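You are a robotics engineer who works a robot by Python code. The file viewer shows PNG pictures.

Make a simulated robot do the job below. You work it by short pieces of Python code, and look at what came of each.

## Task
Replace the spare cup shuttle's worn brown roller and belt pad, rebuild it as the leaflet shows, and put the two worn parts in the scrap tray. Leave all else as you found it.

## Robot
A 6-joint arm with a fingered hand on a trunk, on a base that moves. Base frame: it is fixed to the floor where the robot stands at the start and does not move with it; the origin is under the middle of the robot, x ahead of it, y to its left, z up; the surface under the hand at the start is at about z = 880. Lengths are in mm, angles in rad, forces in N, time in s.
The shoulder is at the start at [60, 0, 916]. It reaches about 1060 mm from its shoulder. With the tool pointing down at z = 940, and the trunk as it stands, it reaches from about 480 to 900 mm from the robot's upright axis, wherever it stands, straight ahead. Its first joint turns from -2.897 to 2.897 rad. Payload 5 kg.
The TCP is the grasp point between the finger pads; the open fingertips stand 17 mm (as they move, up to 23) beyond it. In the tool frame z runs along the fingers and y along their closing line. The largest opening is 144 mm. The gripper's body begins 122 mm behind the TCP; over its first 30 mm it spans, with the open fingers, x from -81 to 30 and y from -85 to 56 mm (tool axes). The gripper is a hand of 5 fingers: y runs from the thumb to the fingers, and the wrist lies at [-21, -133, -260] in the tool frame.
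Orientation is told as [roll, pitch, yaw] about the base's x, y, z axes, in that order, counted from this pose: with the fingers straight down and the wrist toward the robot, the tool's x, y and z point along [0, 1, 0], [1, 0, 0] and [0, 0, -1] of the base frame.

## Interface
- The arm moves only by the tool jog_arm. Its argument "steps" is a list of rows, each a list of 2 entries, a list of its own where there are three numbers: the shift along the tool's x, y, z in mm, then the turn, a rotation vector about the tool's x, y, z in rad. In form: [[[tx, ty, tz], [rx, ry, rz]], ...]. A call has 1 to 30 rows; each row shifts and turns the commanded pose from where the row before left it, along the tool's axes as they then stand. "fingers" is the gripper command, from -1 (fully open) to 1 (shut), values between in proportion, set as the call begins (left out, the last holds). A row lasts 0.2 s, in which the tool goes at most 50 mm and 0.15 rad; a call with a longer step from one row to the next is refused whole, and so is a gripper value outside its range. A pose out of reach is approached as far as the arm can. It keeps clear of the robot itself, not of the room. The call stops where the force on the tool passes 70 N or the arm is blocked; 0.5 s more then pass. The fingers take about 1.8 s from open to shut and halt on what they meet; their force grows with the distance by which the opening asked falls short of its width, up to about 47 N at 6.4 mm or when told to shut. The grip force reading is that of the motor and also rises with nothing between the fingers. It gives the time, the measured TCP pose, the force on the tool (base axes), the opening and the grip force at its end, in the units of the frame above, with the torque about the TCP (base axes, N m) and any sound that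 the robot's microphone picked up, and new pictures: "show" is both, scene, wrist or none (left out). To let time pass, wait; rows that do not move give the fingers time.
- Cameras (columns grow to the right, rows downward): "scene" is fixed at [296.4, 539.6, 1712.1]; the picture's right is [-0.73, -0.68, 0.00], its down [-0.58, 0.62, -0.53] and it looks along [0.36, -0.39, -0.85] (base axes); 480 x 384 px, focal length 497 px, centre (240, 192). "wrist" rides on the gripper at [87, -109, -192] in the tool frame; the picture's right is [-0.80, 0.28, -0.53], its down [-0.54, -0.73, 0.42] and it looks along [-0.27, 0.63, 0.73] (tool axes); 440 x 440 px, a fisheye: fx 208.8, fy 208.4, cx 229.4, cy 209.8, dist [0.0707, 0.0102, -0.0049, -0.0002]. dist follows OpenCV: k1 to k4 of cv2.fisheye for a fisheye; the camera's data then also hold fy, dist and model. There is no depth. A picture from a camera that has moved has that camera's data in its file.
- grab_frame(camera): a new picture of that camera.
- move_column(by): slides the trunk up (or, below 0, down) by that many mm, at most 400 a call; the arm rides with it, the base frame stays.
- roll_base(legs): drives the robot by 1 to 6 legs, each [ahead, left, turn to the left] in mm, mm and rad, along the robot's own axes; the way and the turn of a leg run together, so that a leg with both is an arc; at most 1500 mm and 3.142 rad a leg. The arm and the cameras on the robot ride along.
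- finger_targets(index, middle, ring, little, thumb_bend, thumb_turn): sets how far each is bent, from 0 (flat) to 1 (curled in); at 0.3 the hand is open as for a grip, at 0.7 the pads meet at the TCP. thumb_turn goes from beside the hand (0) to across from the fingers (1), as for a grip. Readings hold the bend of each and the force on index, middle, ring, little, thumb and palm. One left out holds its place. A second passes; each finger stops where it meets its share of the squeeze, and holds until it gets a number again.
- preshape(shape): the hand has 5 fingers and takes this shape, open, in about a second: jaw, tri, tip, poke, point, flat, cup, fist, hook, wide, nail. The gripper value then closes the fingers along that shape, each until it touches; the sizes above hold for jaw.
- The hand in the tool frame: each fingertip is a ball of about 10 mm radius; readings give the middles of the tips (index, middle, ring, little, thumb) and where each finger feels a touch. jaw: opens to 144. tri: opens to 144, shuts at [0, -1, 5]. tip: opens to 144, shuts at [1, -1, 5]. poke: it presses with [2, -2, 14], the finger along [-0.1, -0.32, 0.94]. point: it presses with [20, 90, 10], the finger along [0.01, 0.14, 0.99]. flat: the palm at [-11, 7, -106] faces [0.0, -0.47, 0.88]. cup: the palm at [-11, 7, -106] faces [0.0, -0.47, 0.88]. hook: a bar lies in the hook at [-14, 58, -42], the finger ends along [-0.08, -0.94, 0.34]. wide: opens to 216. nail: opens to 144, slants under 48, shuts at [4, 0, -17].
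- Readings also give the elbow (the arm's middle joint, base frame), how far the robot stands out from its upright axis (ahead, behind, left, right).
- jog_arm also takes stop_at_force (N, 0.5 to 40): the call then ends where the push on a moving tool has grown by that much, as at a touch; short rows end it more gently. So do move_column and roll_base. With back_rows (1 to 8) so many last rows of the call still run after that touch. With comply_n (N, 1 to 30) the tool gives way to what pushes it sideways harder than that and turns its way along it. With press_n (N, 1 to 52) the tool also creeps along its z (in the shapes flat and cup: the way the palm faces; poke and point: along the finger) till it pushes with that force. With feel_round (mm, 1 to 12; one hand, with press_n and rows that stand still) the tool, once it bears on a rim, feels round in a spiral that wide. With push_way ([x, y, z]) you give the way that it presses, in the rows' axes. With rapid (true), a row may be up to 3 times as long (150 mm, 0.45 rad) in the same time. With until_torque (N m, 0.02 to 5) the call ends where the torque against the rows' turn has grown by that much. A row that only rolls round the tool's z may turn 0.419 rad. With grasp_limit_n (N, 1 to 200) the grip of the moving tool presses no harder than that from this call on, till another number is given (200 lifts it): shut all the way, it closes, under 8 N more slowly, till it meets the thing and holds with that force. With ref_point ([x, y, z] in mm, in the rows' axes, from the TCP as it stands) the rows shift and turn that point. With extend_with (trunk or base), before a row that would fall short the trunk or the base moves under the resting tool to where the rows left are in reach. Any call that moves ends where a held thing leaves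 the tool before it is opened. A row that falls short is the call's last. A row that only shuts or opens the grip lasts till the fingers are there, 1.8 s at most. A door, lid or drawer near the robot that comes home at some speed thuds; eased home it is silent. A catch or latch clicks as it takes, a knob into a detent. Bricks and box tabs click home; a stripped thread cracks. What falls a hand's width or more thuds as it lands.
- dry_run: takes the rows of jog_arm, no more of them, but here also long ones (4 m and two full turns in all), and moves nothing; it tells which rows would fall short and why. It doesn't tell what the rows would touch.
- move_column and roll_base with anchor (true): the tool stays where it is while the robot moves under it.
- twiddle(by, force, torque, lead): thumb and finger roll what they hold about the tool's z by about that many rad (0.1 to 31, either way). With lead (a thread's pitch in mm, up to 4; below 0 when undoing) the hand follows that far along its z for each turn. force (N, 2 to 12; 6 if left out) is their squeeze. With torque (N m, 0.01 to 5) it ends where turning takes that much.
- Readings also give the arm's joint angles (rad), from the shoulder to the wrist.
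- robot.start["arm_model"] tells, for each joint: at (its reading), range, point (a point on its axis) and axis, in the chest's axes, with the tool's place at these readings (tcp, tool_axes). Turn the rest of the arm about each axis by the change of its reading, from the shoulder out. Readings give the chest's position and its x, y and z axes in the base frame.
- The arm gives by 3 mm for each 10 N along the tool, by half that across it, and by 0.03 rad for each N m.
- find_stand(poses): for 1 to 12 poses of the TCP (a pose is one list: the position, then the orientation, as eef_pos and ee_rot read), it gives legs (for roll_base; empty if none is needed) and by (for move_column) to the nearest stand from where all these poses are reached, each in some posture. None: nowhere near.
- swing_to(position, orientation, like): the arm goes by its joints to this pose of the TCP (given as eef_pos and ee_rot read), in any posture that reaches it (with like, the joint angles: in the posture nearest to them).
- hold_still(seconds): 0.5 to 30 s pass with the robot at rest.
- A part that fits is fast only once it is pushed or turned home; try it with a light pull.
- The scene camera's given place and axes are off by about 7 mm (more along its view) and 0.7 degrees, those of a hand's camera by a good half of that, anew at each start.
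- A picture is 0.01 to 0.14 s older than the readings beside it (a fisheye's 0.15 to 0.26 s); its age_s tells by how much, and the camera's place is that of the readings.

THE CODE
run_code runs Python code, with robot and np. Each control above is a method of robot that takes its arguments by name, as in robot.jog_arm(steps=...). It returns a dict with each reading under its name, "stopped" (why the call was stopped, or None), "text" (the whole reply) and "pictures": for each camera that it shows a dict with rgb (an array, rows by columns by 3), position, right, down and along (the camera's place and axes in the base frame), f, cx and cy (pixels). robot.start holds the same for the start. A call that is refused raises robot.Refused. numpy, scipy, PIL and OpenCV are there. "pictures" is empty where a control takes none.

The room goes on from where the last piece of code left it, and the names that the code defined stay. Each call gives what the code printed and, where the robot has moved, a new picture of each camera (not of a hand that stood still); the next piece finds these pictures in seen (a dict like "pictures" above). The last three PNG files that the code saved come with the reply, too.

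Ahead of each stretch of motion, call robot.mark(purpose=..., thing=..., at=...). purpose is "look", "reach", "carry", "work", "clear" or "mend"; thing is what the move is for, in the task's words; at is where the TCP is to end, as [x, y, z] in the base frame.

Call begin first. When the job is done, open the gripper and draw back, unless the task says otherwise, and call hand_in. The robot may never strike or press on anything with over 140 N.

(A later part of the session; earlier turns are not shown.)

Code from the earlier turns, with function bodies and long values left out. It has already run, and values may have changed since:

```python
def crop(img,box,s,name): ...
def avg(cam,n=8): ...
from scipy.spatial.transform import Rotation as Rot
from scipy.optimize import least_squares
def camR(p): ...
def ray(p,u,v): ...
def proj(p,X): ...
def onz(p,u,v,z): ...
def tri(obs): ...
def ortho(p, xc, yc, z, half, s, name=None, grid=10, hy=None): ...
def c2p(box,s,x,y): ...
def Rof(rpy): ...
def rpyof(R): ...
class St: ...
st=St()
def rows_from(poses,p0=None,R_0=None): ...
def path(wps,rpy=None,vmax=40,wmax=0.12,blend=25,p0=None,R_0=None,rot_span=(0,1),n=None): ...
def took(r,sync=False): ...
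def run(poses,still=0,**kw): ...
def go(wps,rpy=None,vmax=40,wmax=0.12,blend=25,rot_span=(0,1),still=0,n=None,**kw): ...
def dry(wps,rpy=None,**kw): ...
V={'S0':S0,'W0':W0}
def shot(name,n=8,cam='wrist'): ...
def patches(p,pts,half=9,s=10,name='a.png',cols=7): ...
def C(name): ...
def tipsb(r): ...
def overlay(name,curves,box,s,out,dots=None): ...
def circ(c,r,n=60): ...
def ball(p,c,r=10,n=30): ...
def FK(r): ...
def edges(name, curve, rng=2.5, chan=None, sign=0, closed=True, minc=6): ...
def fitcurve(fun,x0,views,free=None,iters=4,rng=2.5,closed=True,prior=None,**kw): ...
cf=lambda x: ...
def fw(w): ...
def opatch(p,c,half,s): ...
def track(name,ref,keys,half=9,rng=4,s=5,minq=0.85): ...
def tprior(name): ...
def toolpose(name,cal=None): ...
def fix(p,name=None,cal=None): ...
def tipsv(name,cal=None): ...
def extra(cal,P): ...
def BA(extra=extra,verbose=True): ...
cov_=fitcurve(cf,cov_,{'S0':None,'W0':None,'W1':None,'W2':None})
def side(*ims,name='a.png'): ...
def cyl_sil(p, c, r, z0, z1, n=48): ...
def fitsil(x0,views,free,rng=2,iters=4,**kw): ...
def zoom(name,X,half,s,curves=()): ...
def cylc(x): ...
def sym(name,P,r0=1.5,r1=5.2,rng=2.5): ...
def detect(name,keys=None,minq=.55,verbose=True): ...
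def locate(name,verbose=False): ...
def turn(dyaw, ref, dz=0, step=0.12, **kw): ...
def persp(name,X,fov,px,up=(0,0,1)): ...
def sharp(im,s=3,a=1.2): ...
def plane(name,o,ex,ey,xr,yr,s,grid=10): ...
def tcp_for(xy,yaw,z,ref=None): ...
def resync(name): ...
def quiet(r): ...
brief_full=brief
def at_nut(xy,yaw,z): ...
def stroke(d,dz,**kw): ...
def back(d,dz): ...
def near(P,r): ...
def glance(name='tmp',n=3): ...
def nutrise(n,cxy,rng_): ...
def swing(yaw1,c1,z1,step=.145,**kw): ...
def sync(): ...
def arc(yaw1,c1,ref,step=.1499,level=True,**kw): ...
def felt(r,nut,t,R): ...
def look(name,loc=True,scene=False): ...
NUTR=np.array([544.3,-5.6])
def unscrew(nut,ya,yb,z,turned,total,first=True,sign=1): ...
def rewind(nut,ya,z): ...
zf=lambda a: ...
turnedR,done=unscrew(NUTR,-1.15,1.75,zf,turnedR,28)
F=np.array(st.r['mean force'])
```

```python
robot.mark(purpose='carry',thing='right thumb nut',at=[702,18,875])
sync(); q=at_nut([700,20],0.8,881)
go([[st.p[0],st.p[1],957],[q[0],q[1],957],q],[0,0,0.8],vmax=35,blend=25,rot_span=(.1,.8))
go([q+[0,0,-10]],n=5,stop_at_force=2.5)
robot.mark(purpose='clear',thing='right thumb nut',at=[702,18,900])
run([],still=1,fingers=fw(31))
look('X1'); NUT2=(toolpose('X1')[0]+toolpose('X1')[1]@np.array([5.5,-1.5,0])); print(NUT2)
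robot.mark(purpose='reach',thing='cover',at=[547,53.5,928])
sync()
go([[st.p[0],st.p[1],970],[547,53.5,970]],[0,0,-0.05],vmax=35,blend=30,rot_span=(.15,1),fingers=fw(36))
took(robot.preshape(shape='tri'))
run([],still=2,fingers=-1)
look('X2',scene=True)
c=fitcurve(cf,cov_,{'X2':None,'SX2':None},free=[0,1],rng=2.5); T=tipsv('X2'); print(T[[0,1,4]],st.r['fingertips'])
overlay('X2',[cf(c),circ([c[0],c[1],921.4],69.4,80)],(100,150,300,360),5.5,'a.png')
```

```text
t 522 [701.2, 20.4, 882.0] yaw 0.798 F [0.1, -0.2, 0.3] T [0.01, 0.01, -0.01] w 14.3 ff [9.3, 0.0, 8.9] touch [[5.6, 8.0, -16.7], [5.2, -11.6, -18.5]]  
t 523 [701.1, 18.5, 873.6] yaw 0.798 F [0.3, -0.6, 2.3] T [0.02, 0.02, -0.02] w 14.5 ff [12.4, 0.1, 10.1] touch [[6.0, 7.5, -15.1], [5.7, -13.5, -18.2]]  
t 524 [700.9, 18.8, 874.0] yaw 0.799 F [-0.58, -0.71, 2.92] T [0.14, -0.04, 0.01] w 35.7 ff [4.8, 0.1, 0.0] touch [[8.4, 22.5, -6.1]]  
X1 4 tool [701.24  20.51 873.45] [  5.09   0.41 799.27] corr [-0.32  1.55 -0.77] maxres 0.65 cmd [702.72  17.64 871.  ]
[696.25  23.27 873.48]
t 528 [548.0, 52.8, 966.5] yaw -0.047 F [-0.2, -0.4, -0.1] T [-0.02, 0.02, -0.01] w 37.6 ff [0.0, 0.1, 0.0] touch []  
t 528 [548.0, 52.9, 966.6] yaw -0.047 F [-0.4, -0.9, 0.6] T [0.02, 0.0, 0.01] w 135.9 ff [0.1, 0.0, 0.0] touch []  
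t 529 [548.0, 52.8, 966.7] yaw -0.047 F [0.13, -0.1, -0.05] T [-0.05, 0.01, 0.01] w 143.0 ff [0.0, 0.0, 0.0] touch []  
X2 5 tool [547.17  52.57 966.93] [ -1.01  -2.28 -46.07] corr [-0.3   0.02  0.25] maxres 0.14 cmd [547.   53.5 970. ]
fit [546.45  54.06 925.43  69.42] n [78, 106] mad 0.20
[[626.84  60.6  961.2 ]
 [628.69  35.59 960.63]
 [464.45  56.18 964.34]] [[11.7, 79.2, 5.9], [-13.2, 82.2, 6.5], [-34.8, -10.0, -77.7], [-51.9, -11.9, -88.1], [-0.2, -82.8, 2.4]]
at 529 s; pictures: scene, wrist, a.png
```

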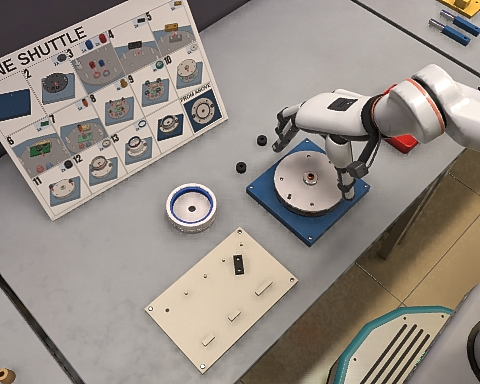

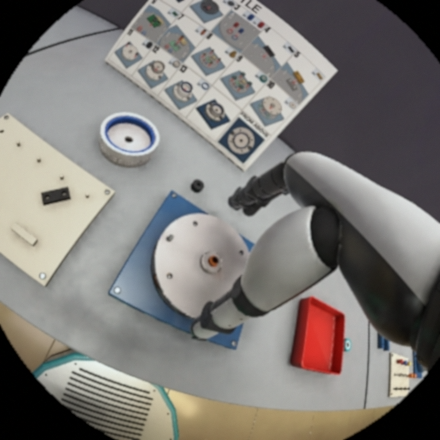

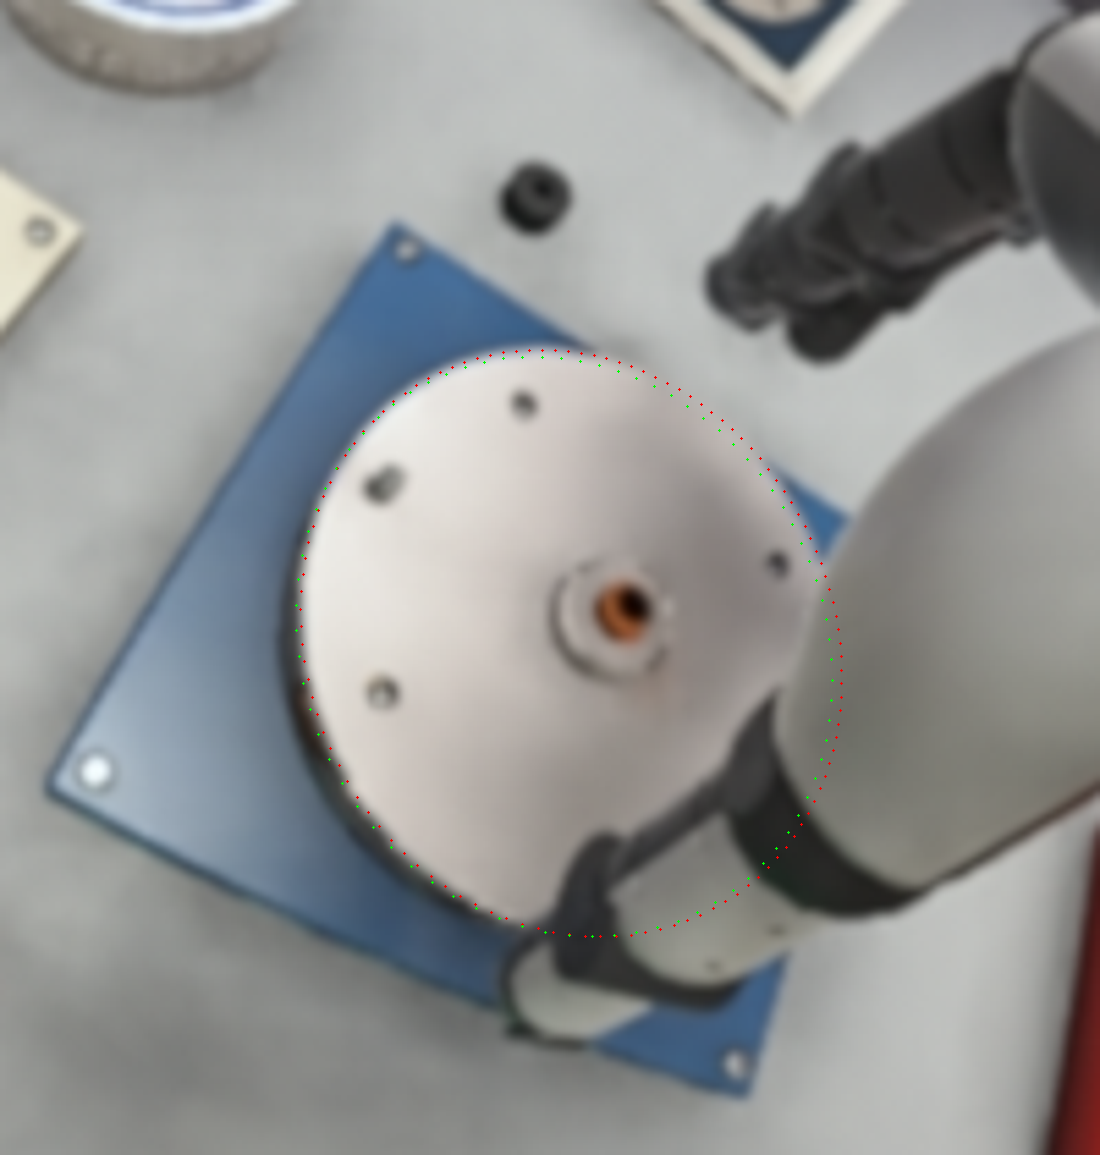

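```python
sync()
go([[547.0,54.3,945]],[0,0,-0.05],n=3,still=1)
t,R=sync(); print(t)
go([[547.0,54.3,940],[547.0,54.3,928.2]],n=5,blend=2,stop_at_force=4,still=1)
t,R=sync(); print(t)
if not st.r['stopped']:
    if abs(t[2]-928.2)>1.0: go([[t[0],t[1],928.2]],n=1,still=1)
    run([],still=1,fingers=1,grasp_limit_n=20)
look('X3',scene=True); brief_full(st.r)
T=tipsv('X3'); overlay('X3',[cf(c),circ([c[0],c[1],921.4],69.4,80)]+[ball(C('X3'),T[i]) for i in(0,1,4)],(100,150,300,360),5.5,'a.png')
```

```text
t 530 [547.8, 54.1, 945.8] yaw -0.054 F [-0.1, 0.0, 0.0] T [0.02, 0.0, 0.0] w 143.0 ff [0.1, 0.0, 0.1] touch []  
[547.53  54.12 945.84]
t 532 [548.0, 52.7, 928.4] yaw -0.051 F [-0.1, 0.4, 0.6] T [-0.04, 0.03, -0.04] w 143.0 ff [0.0, 0.0, 0.0] touch []  
[547.49  53.34 929.51]
t 532 [548.4, 53.0, 926.7] yaw -0.051 F [1.1, 0.5, -0.3] T [0.0, 0.01, -0.02] w 143.0 ff [0.3, 0.0, 0.1] touch []  
t 533 [548.3, 53.3, 926.9] yaw -0.054 F [1.11, -0.2, 0.57] T [0.01, -0.07, 0.0] w 132.8 ff [2.2, 2.1, 4.0] touch [[11.5, 65.7, 2.1], [-10.9, 65.5, 5.0], [0.9, -71.3, -0.4]]  
X3 5 tool [547.34  53.34 927.27] [ -2.02  -3.16 -54.49] corr [-0.17 -0.12  0.39] maxres 0.37 cmd [547.49  53.34 928.2 ]
time_s 533.0 | eef_pos [548.3, 53.3, 926.9] | ee_rot [-0.003, -0.004, -0.054] | force [0.9, -0.7, 1.0] | ft_torque [0.01, -0.07, 0.0] | gripper_width 132.8 | grip_force 18.1 | finger forces [2.2, 2.1, 0.0, 0.0, 4.0, 0.1] | fingertips [[11.9, 77.1, 6.4], [-13.3, 74.3, 5.0], [-34.8, -10.0, -77.7], [-51.9, -11.9, -88.1], [0.5, -81.0, 1.9]] | joint angles [-0.11, -0.251, 0.0, 2.115, -0.358, 0.747, 0.068]
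{'mean force': [1.11, -0.2, 0.57], 'touch': [[11.5, 65.7, 2.1], [-10.9, 65.5, 5.0], None, None, [0.9, -71.3, -0.4]], "joints allow a turn about the tool's z of": [2.618, -2.094]}
at 533 s; pictures: scene, wrist, a.png
```

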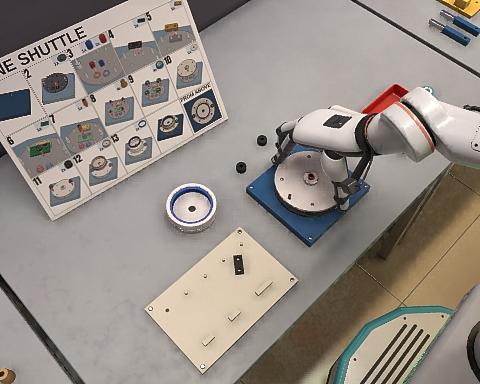

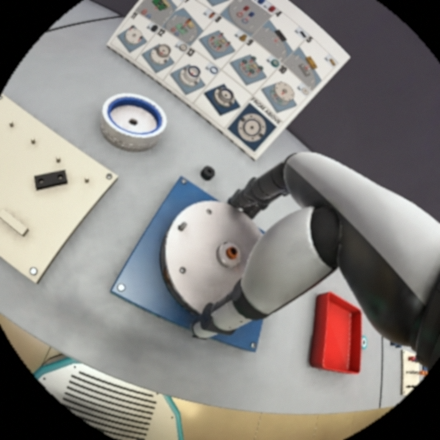

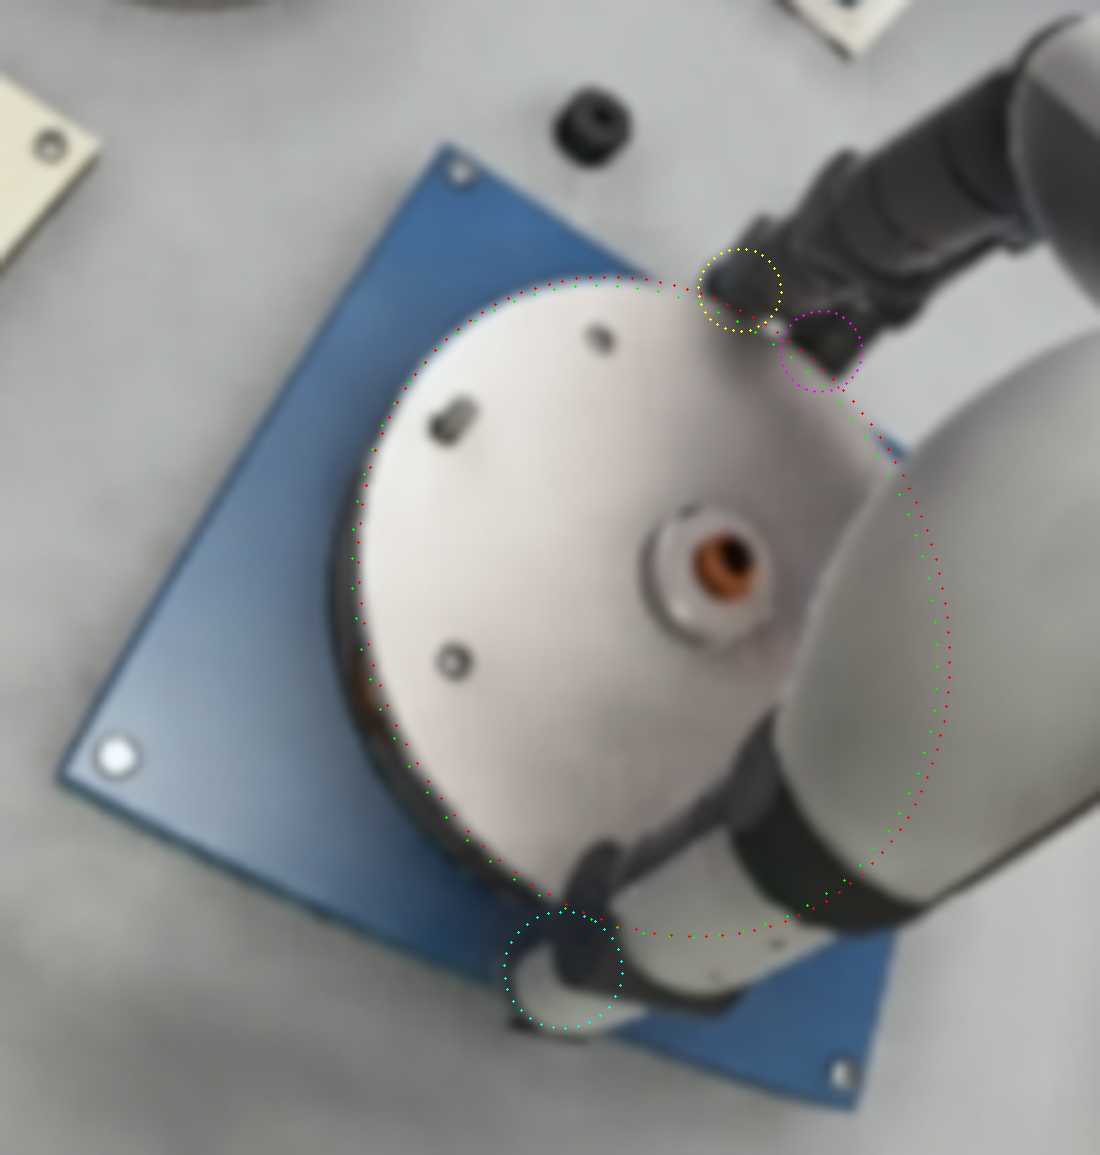

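```python
robot.mark(purpose='carry',thing='cover',at=[683,241,920])
run([],still=3)
look('X4'); sync()
go([st.p+[0,0,27]],n=8,stop_at_force=5,still=1)
look('X5',scene=True)
side(overlay('X4',[],(130,170,290,350),4,None),overlay('X5',[],(130,170,290,350),4,None))
crop(V['SX5']['rgb'],(240,120,380,250),8,'b.png')
```

```text
t 534 [547.6, 53.2, 927.2] yaw -0.053 F [-0.66, -0.83, 1.6] T [-0.04, 0.01, 0.0] w 132.9 ff [9.4, 10.7, 21.2] touch [[11.7, 67.2, 1.0], [-13.0, 66.8, 5.2], [0.8, -68.8, 0.7]]  
X4 5 tool [546.72  53.29 927.28] [ -1.76  -0.86 -53.41] corr [-0.14 -0.25  0.18] maxres 0.36 cmd [547.49  53.34 928.2 ]
t 536 [547.6, 54.5, 954.5] yaw -0.055 F [0.7, -0.9, -0.3] T [0.0, 0.01, -0.02] w 133.4 ff [9.9, 10.4, 20.1] touch [[11.0, 67.8, 3.9], [-12.4, 67.0, 5.7], [0.6, -69.4, 0.6]]  
X5 5 tool [546.93  54.36 954.48] [ -1.73  -0.2  -54.59] corr [-0.63 -0.58 -0.05] maxres 0.23 cmd [546.72  53.29 954.29]
at 536 s; pictures: scene, wrist, a.png, b.png
```

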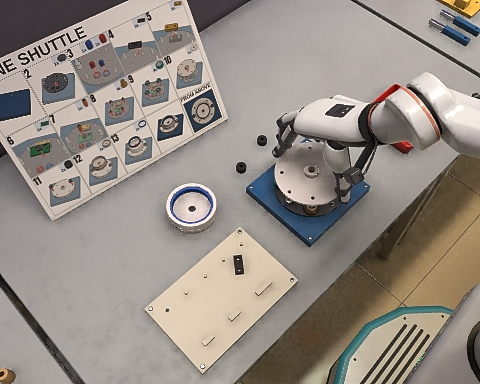

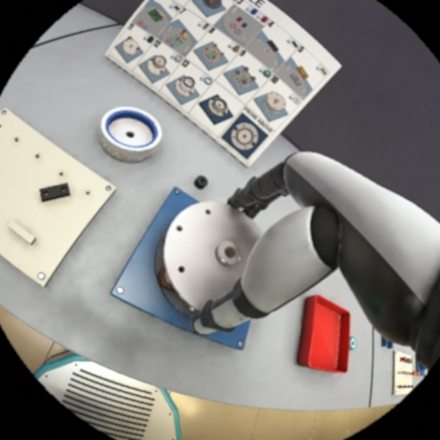

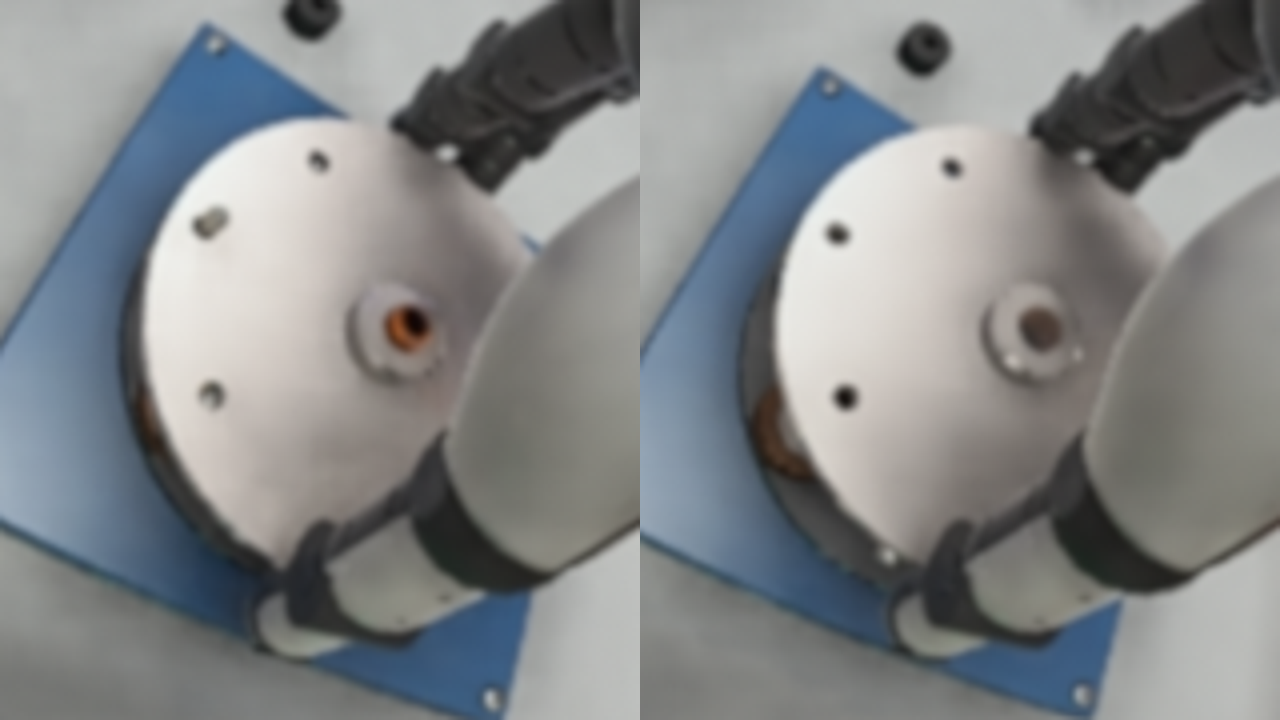

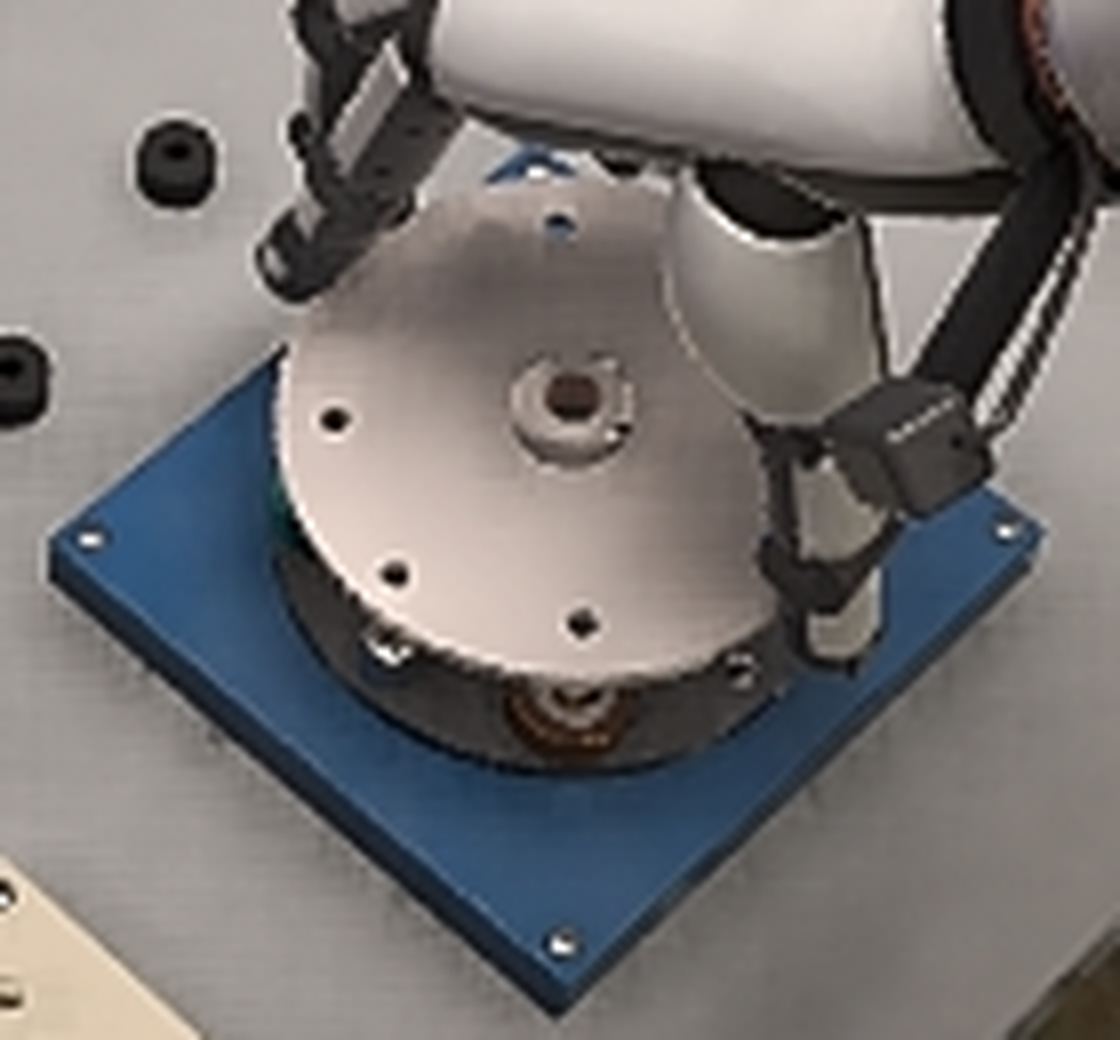

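```python
nest=fitcurve(cf,[682,241,908.8,40.4],{'X2':None,'X4':None,'X5':None,'SX5':None},free=[0,1,2],chan=[1,0,-1],rng=3)
ANG=-0.052
HOLES={'fl':(38.9,38.9),'nl':(-38.9,38.9),'nr':(-38.9,-38.9),'fr':(38.9,-38.9),'L':(0,59.5),'R':(0,-59.5)}
def pose6(x): return np.array(x[:3]),Rot.from_euler('xyz',x[3:6]).as_matrix()
def coverfit(x0,views,holes,prior_z=None):
    x=np.array(x0,float)
    def rim(x): c,R=pose6(x); return c+circ([0,0,0],69.42,120)@R.T
    def boss(x): c,R=pose6(x); return c+circ([0,0,6.],5.3,24)@R.T
    for it in range(4):
        E=[(C(v),)+edges(v,rim(x),3 if it<2 else 1.5) for v in views]; H=[]
        c,R=pose6(x)
        for v in views:
            for k in holes[v]:
                P=c+R@np.r_[HOLES[k],0]; uv,q,d=sym(v,P,.8,4.2,rng=3 if it<2 else 1.5)
                if uv is not None and q>.6: H.append((C(v),k,uv))
        def res(y):
            c,R=pose6(y); cv=rim(y)
            r=[((proj(p,cv[i])-uv)*n).sum(1) for p,i,uv,n in E]+[3*(proj(p,c+R@np.r_[HOLES[k],-.4])-uv) for p,k,uv in H]
            return np.concatenate(r)
        s=least_squares(res,x,loss='cauchy',f_scale=.4,x_scale=[1,1,1,.01,.01,.01]); x=s.x
    print('cover',x[:3],x[3:]*1000,'holes',len(H),np.abs(s.fun[-2*len(H):]/3).max().round(2),'mad',np.median(np.abs(s.fun)).round(2)); return x
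x3=coverfit([546.5,54,925.4,0,0,ANG],['X3','SX3'],{'X3':['fl','nl'],'SX3':['fl','nl']})
x5=coverfit([546.5,55,951,-.06,0,ANG],['X5','SX5'],{'X5':['fl','nl','L'],'SX5':['fl','nl','L','fr']})
x5b=coverfit(x5,['X5'],{'X5':['fl','nl','L']})
```

```text
fit [680.04 242.32 908.7   40.4 ] n [120, 120, 120, 112] mad 0.19
cover [545.    54.16 927.63] [ -2.66  25.78 -65.28] holes 4 0.51 mad 0.19
cover [546.6   55.46 952.73] [-72.27  25.36 -69.94] holes 7 0.69 mad 0.28
cover [546.6   55.42 952.43] [-64.17  22.98 -68.11] holes 3 0.41 mad 0.15
at 536 s; pictures: none, as the robot has not moved
```

```python
def place_pose(view,xobj,c_des,yaw_des):
    # tool pose that brings the held object (pose xobj in that view) level to c_des
    t,R=toolpose(view); c,Ro=pose6(xobj); Rd=Rot.from_euler('z',yaw_des).as_matrix()@Ro.T
    return np.array(c_des)+Rd@(t-c),Rd@R
sync()
q,Rq=place_pose('X5',x5,[680,242.3,923],x5[5]); print(q,rpyof(Rq))
go([[st.p[0],st.p[1],972],[q[0],q[1],972],q],Rq,vmax=30,blend=25,rot_span=(.1,.8))
go([q+[0,0,-11]],n=6,stop_at_force=3,still=1)
look('X6',scene=True)
x6=coverfit([680,242.3,915.5,0,0,x5[5]],['X6','SX6'],{'X6':['fl','nl','L'],'SX6':['fl','nl','L']})
crop(V['SX6']['rgb'],(130,130,380,260),5,'b.png')
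```

```text
[680.28 241.08 924.68] [ 0.07 -0.03 -0.06]
t 540 [678.9, 240.5, 924.8] yaw -0.05 F [0.3, 0.4, -1.4] T [0.02, -0.02, 0.03] w 133.4 ff [9.4, 10.1, 19.3] touch [[11.4, 68.2, 3.6], [-11.2, 67.8, 6.0], [-0.4, -69.3, 1.4]]  
t 541 [679.3, 241.8, 918.6] yaw -0.051 F [-0.8, 0.6, 0.2] T [0.08, 0.02, -0.04] w 133.4 ff [9.5, 10.1, 19.6] touch [[10.5, 67.4, 3.7], [-11.8, 66.8, 5.7], [-0.1, -69.7, 1.4]]  stopped in row 5: the force on the tool changed by as much as was asked; the commanded pose now lies on the row's line, as far along as the tool got
X6 4 tool [678.62 242.57 918.66] [ 65.89 -23.84 -51.97] corr [-0.83  0.02  0.07] maxres 1.86 cmd [679.3 241.8 918.6]
cover [677.23 243.29 916.62] [ 22.2   -3.19 -60.57] holes 6 0.52 mad 0.21
at 541 s; pictures: scene, wrist, b.png
```

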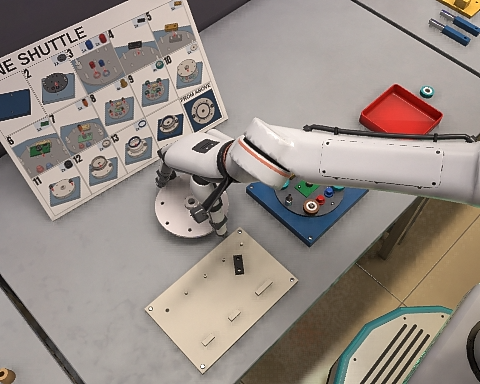

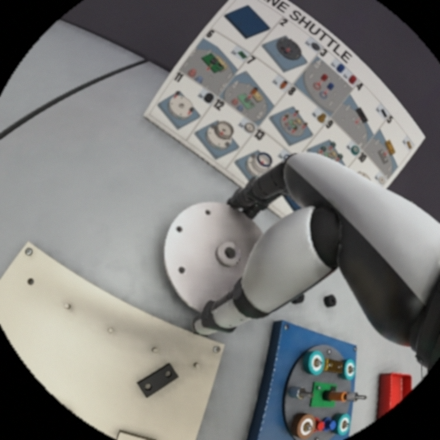

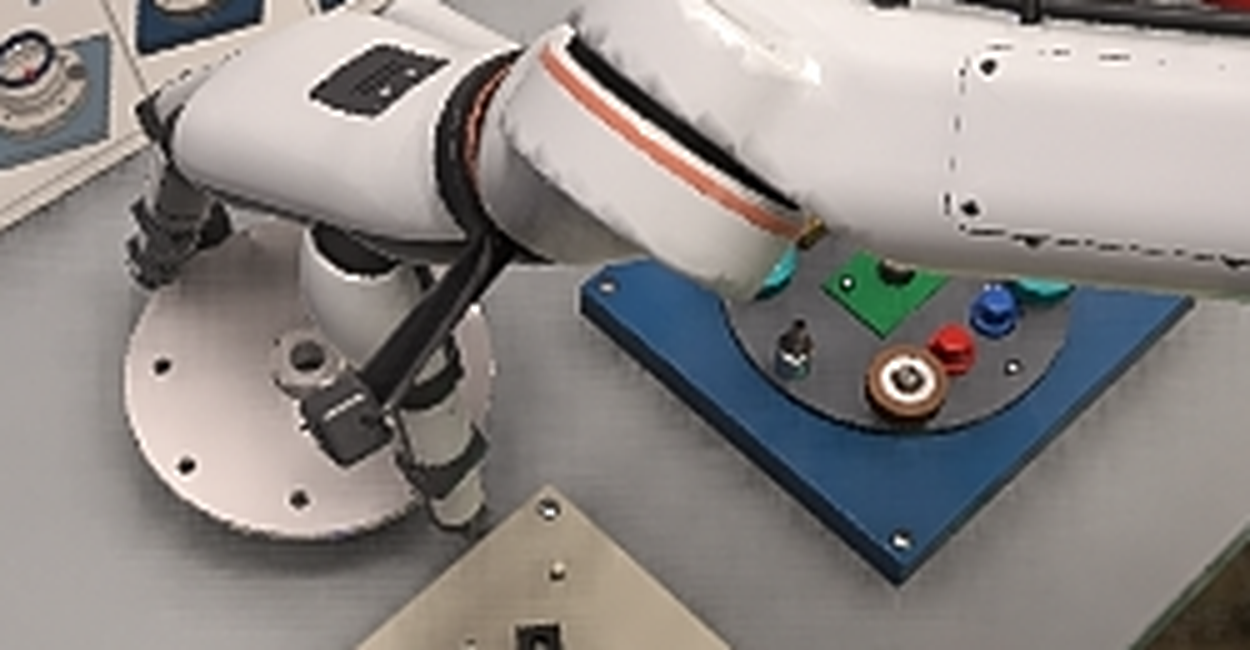

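```python
robot.mark(purpose='clear',thing='cover',at=[679,242,960])
run([],still=1,fingers=-1)
run([],still=2)
look('X7',scene=True); COVER_PARK=(toolpose('X7'),st.r)
x7=coverfit([678,243,915.5,0,0,x5[5]],['X7','SX7'],{'X7':['fl','nl','L'],'SX7':['fl','nl','L']})
sharp(persp('X7',[547,53,912],.6,1100),7).save('a.png')
```

```text
t 543 [678.8, 241.4, 918.3] yaw -0.049 F [-0.04, 0.21, 0.07] T [0.01, 0.01, 0.0] w 134.2 ff [0.1, 0.0, 0.2] touch []  
t 543 [678.8, 241.4, 918.4] yaw -0.049 F [-0.09, -0.49, 0.03] T [0.01, 0.0, 0.02] w 134.1 ff [0.1, 0.0, 0.3] touch []  
X7 4 tool [677.98 242.04 918.71] [ 65.69 -27.22 -51.97] corr [-0.94 -0.17 -0.04] maxres 1.79 cmd [679.3 241.8 918.6]
cover [675.16 242.3  915.88] [ 18.96  -4.35 -63.1 ] holes 6 0.55 mad 0.21
at 545 s; pictures: scene, wrist, a.png
```

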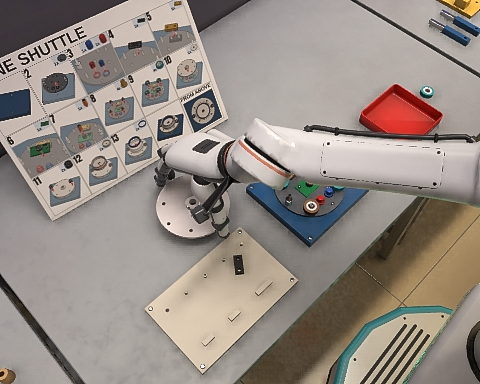

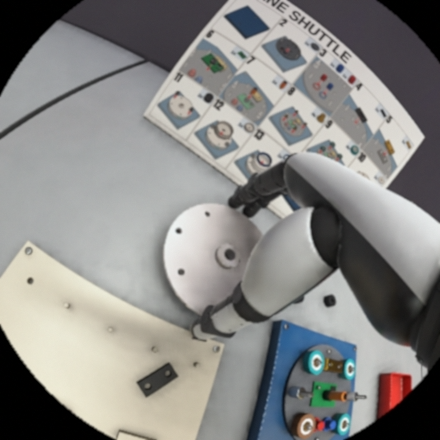

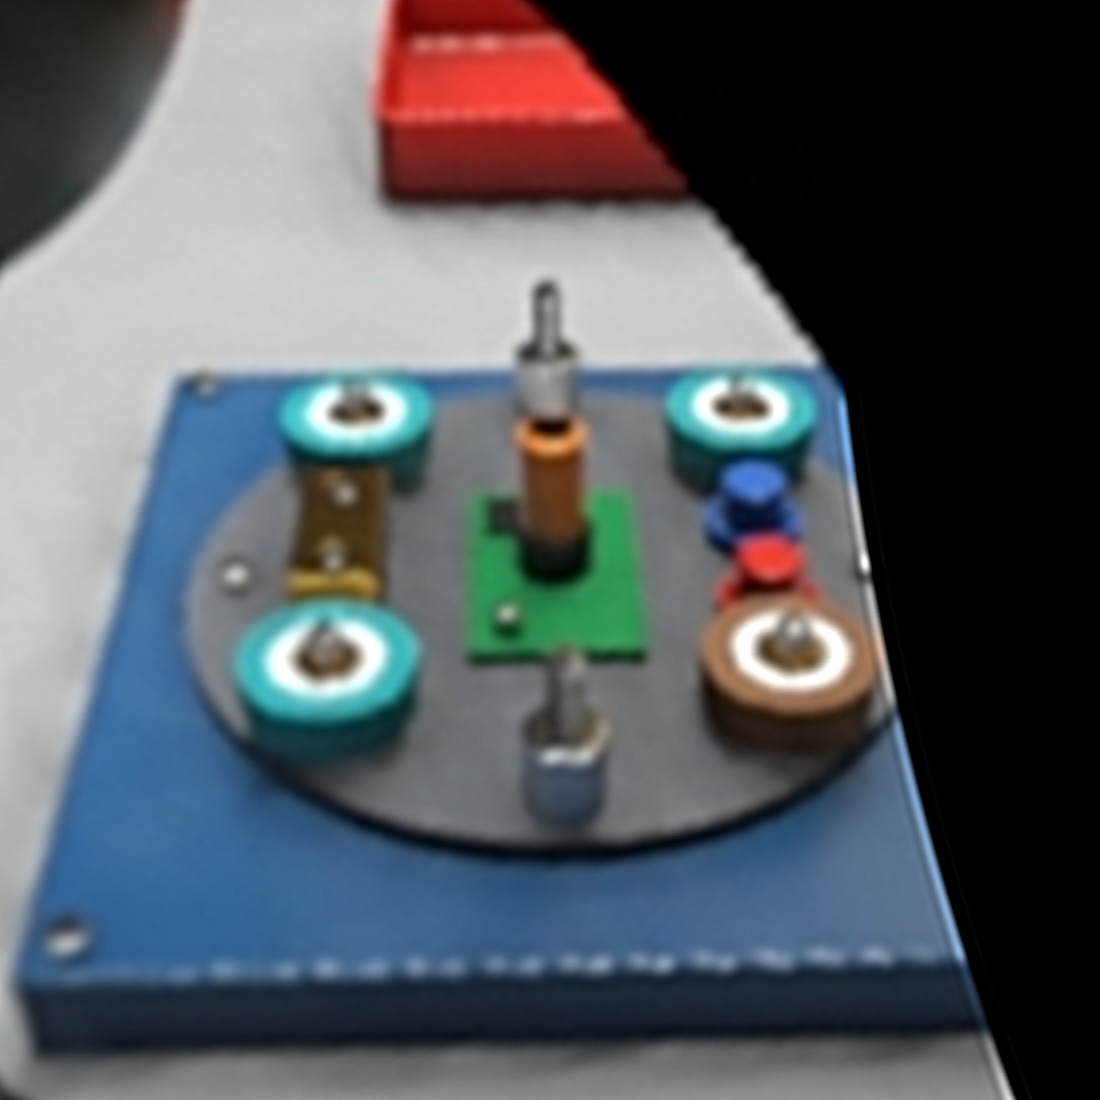

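```python
print(st.r['text'])
T=tipsv('X7'); c,Rc=pose6(x7); print(T[[0,1,4]],np.linalg.norm(T[[0,1,4],:2]-c[:2],axis=1))
overlay('X7',[c+circ([0,0,0],69.4,80)@Rc.T]+[ball(C('X7'),T[i]) for i in(0,1,4)],(130,170,290,360),6,'a.png')
side(overlay('SX6',[],(140,135,250,255),5.5,None),overlay('SX7',[],(140,135,250,255),5.5,None),name='b.png')
```

```text
time_s: 543.2
eef_pos: [678.8, 241.4, 918.4]
ee_rot: [0.068, -0.026, -0.049]
force: [-0.7, 0.6, -0.6]
mean force: [-0.09, -0.49, 0.03]
ft_torque: [0.01, 0.0, 0.02]
gripper_width: 134.1
grip_force: 0.1
shape: tri
bend: [0.33, 0.31, 1.0, 1.0, 0.34, 0.97]
finger forces: [0.1, 0.0, 0.0, 0.1, 0.3, 0.0]
fingertips: [[12.6, 77.4, 5.9], [-13.4, 79.5, 5.9], [-36.1, -6.1, -93.3], [-53.5, -7.9, -99.7], [-0.7, -82.8, 1.4]]
joint angles: [-0.414, 0.22, 0.0, 1.637, -0.585, 0.792, 0.503]
elbow: [164.2, 45.4, 1252.5]
joints allow a turn about the tool's z of: [1.571, -2.269]
trunk travel left (down, up): [-325.0, 265.0]
robot x, y, heading: [-0.4, 2.9, -0.001]
stands out: [784.0, 319.0, 340.0, 319.0]
chest position: [1.6, 1.1, 915.6]
chest axes: [[1.0, 0.0, -0.001], [0.0, 1.0, -0.001], [0.001, 0.001, 1.0]]
[[756.06 250.96 915.76]
 [756.85 224.94 914.11]
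 [595.33 245.73 915.02]] [81.35 83.51 79.91]
at 545 s; pictures: a.png, b.png
```

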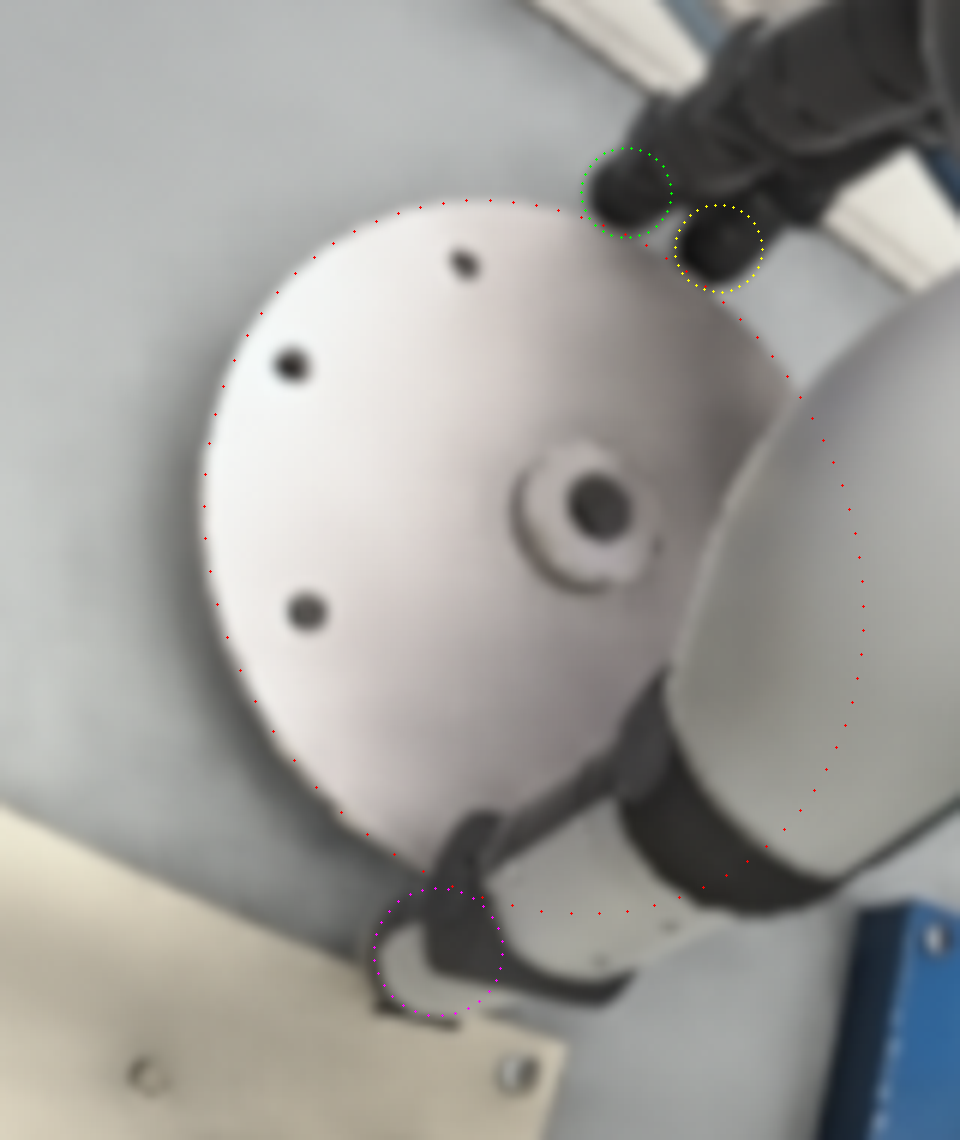

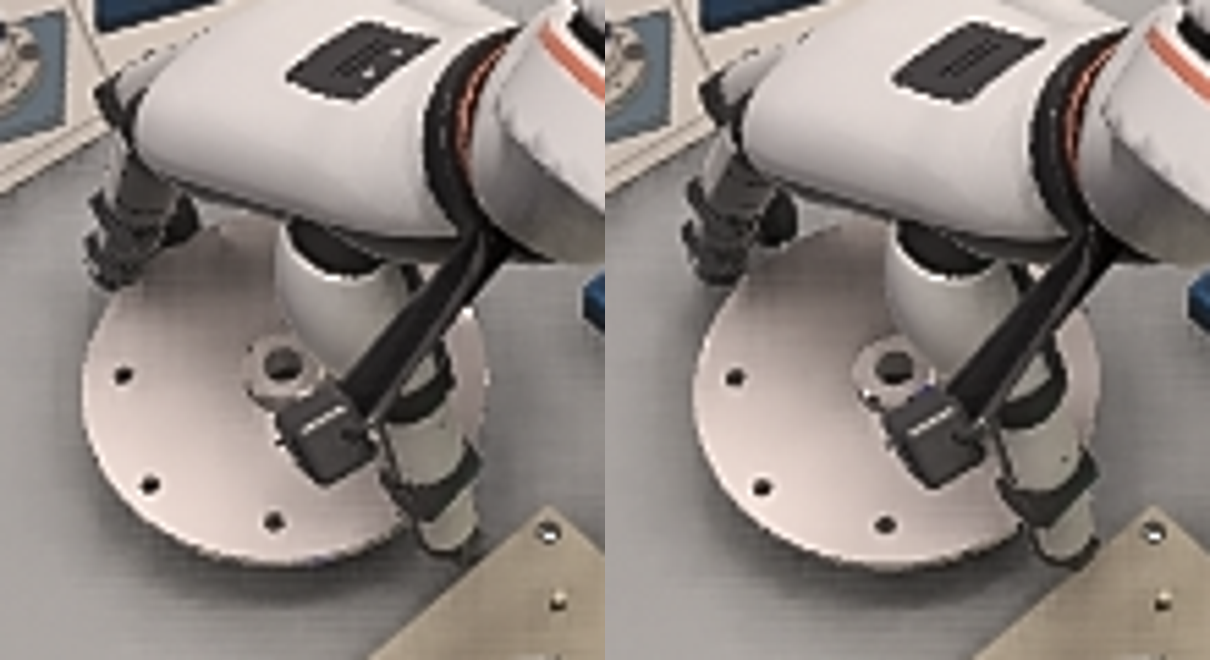

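```python
go([st.p+[-1.8,0,0]],n=1,still=3,fingers=-1)
brief_full(st.r)
look('X8'); T=tipsv('X8'); x8=coverfit(x7,['X8'],{'X8':['fl','nl','L']}); print(np.linalg.norm(T[[0,1,4],:2]-x8[:2],axis=1))
```

```text
t 548 [677.4, 240.6, 919.3] yaw -0.049 F [-0.19, -0.06, 0.08] T [0.04, -0.01, 0.02] w 136.4 ff [0.0, 0.0, 0.0] touch []  
time_s 547.8 | eef_pos [677.4, 240.6, 919.3] | ee_rot [0.068, -0.026, -0.049] | force [-0.3, -0.7, 0.2] | ft_torque [0.04, -0.01, 0.02] | gripper_width 136.4 | grip_force 0.1 | finger forces [0.0, 0.0, 0.0, 0.1, 0.0, 0.0] | fingertips [[11.7, 80.5, 5.1], [-13.7, 82.1, 6.1], [-35.0, -11.5, -81.4], [-50.2, -12.1, -88.4], [-0.7, -82.8, 1.4]] | joint angles [-0.415, 0.215, 0.0, 1.644, -0.585, 0.791, 0.504]
{'mean force': [-0.19, -0.06, 0.08], "joints allow a turn about the tool's z of": [1.571, -2.269]}
X8 4 tool [676.18 241.6  918.58] [ 66.41 -26.62 -51.3 ] corr [-1.24  0.26 -0.17] maxres 2.09 cmd [677.5 241.8 918.6]
cover [674.82 242.36 916.59] [ 15.91   0.13 -66.3 ] holes 3 0.79 mad 0.14
[82.76 84.81 81.35]
at 548 s; pictures: scene, wrist
```

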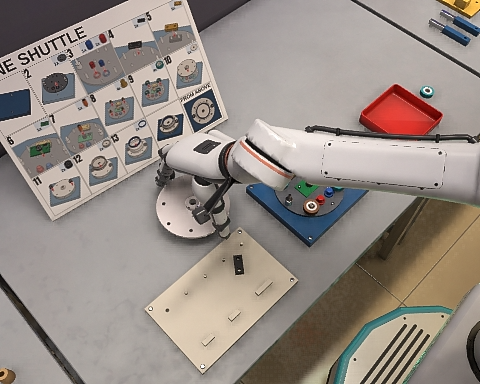

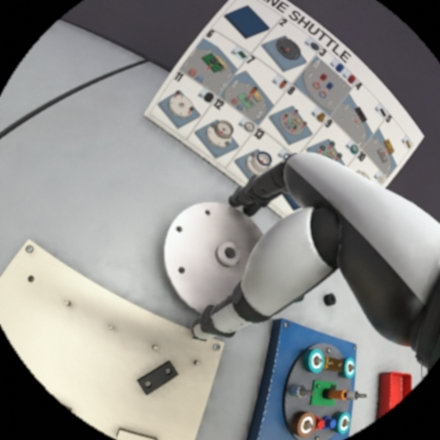

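```python
robot.mark(purpose='reach',thing='worn brown roller',at=[510,91,905])
sync(); q=at_nut([510,94.5],-0.25,975)
go([[st.p[0],st.p[1],945]],n=4)
go([[st.p[0],st.p[1],975],q],[0,0,-0.25],vmax=35,blend=25)
took(robot.preshape(shape='nail'))
go([q+[0,0,-25]],n=6,fingers=fw(42),still=3)
look('Y1',scene=True)
sharp(persp('Y1',[547,53,912],.75,1100,up=(1,0,0)),7).save('a.png')
crop(V['SY1']['rgb'],(130,130,380,260),5,'b.png')
```

```text
t 550 [676.0, 241.3, 946.2] yaw -0.052 F [-0.5, 0.1, 0.3] T [-0.02, 0.01, -0.03] w 136.4 ff [0.0, 0.0, 0.0] touch []  
t 553 [510.4, 92.1, 976.1] yaw -0.248 F [-0.3, 0.0, 1.0] T [0.02, -0.01, 0.01] w 136.4 ff [0.1, 0.1, 0.1] touch []  
t 554 [510.3, 92.1, 976.2] yaw -0.248 F [-0.2, 0.4, 1.1] T [-0.03, 0.0, 0.0] w 128.8 ff [0.1, 0.1, 0.1] touch []  
t 556 [510.0, 90.4, 950.4] yaw -0.248 F [-0.19, -0.09, -0.05] T [-0.01, -0.02, -0.03] w 39.1 ff [0.0, 0.0, 0.0] touch []  
Y1 4 tool [510.01  91.48 950.48] [   6.23   -1.33 -248.47] corr [ 0.46 -0.12  0.3 ] maxres 0.27 cmd [509.3   90.96 950.  ]
at 556 s; pictures: scene, wrist, a.png, b.png
```

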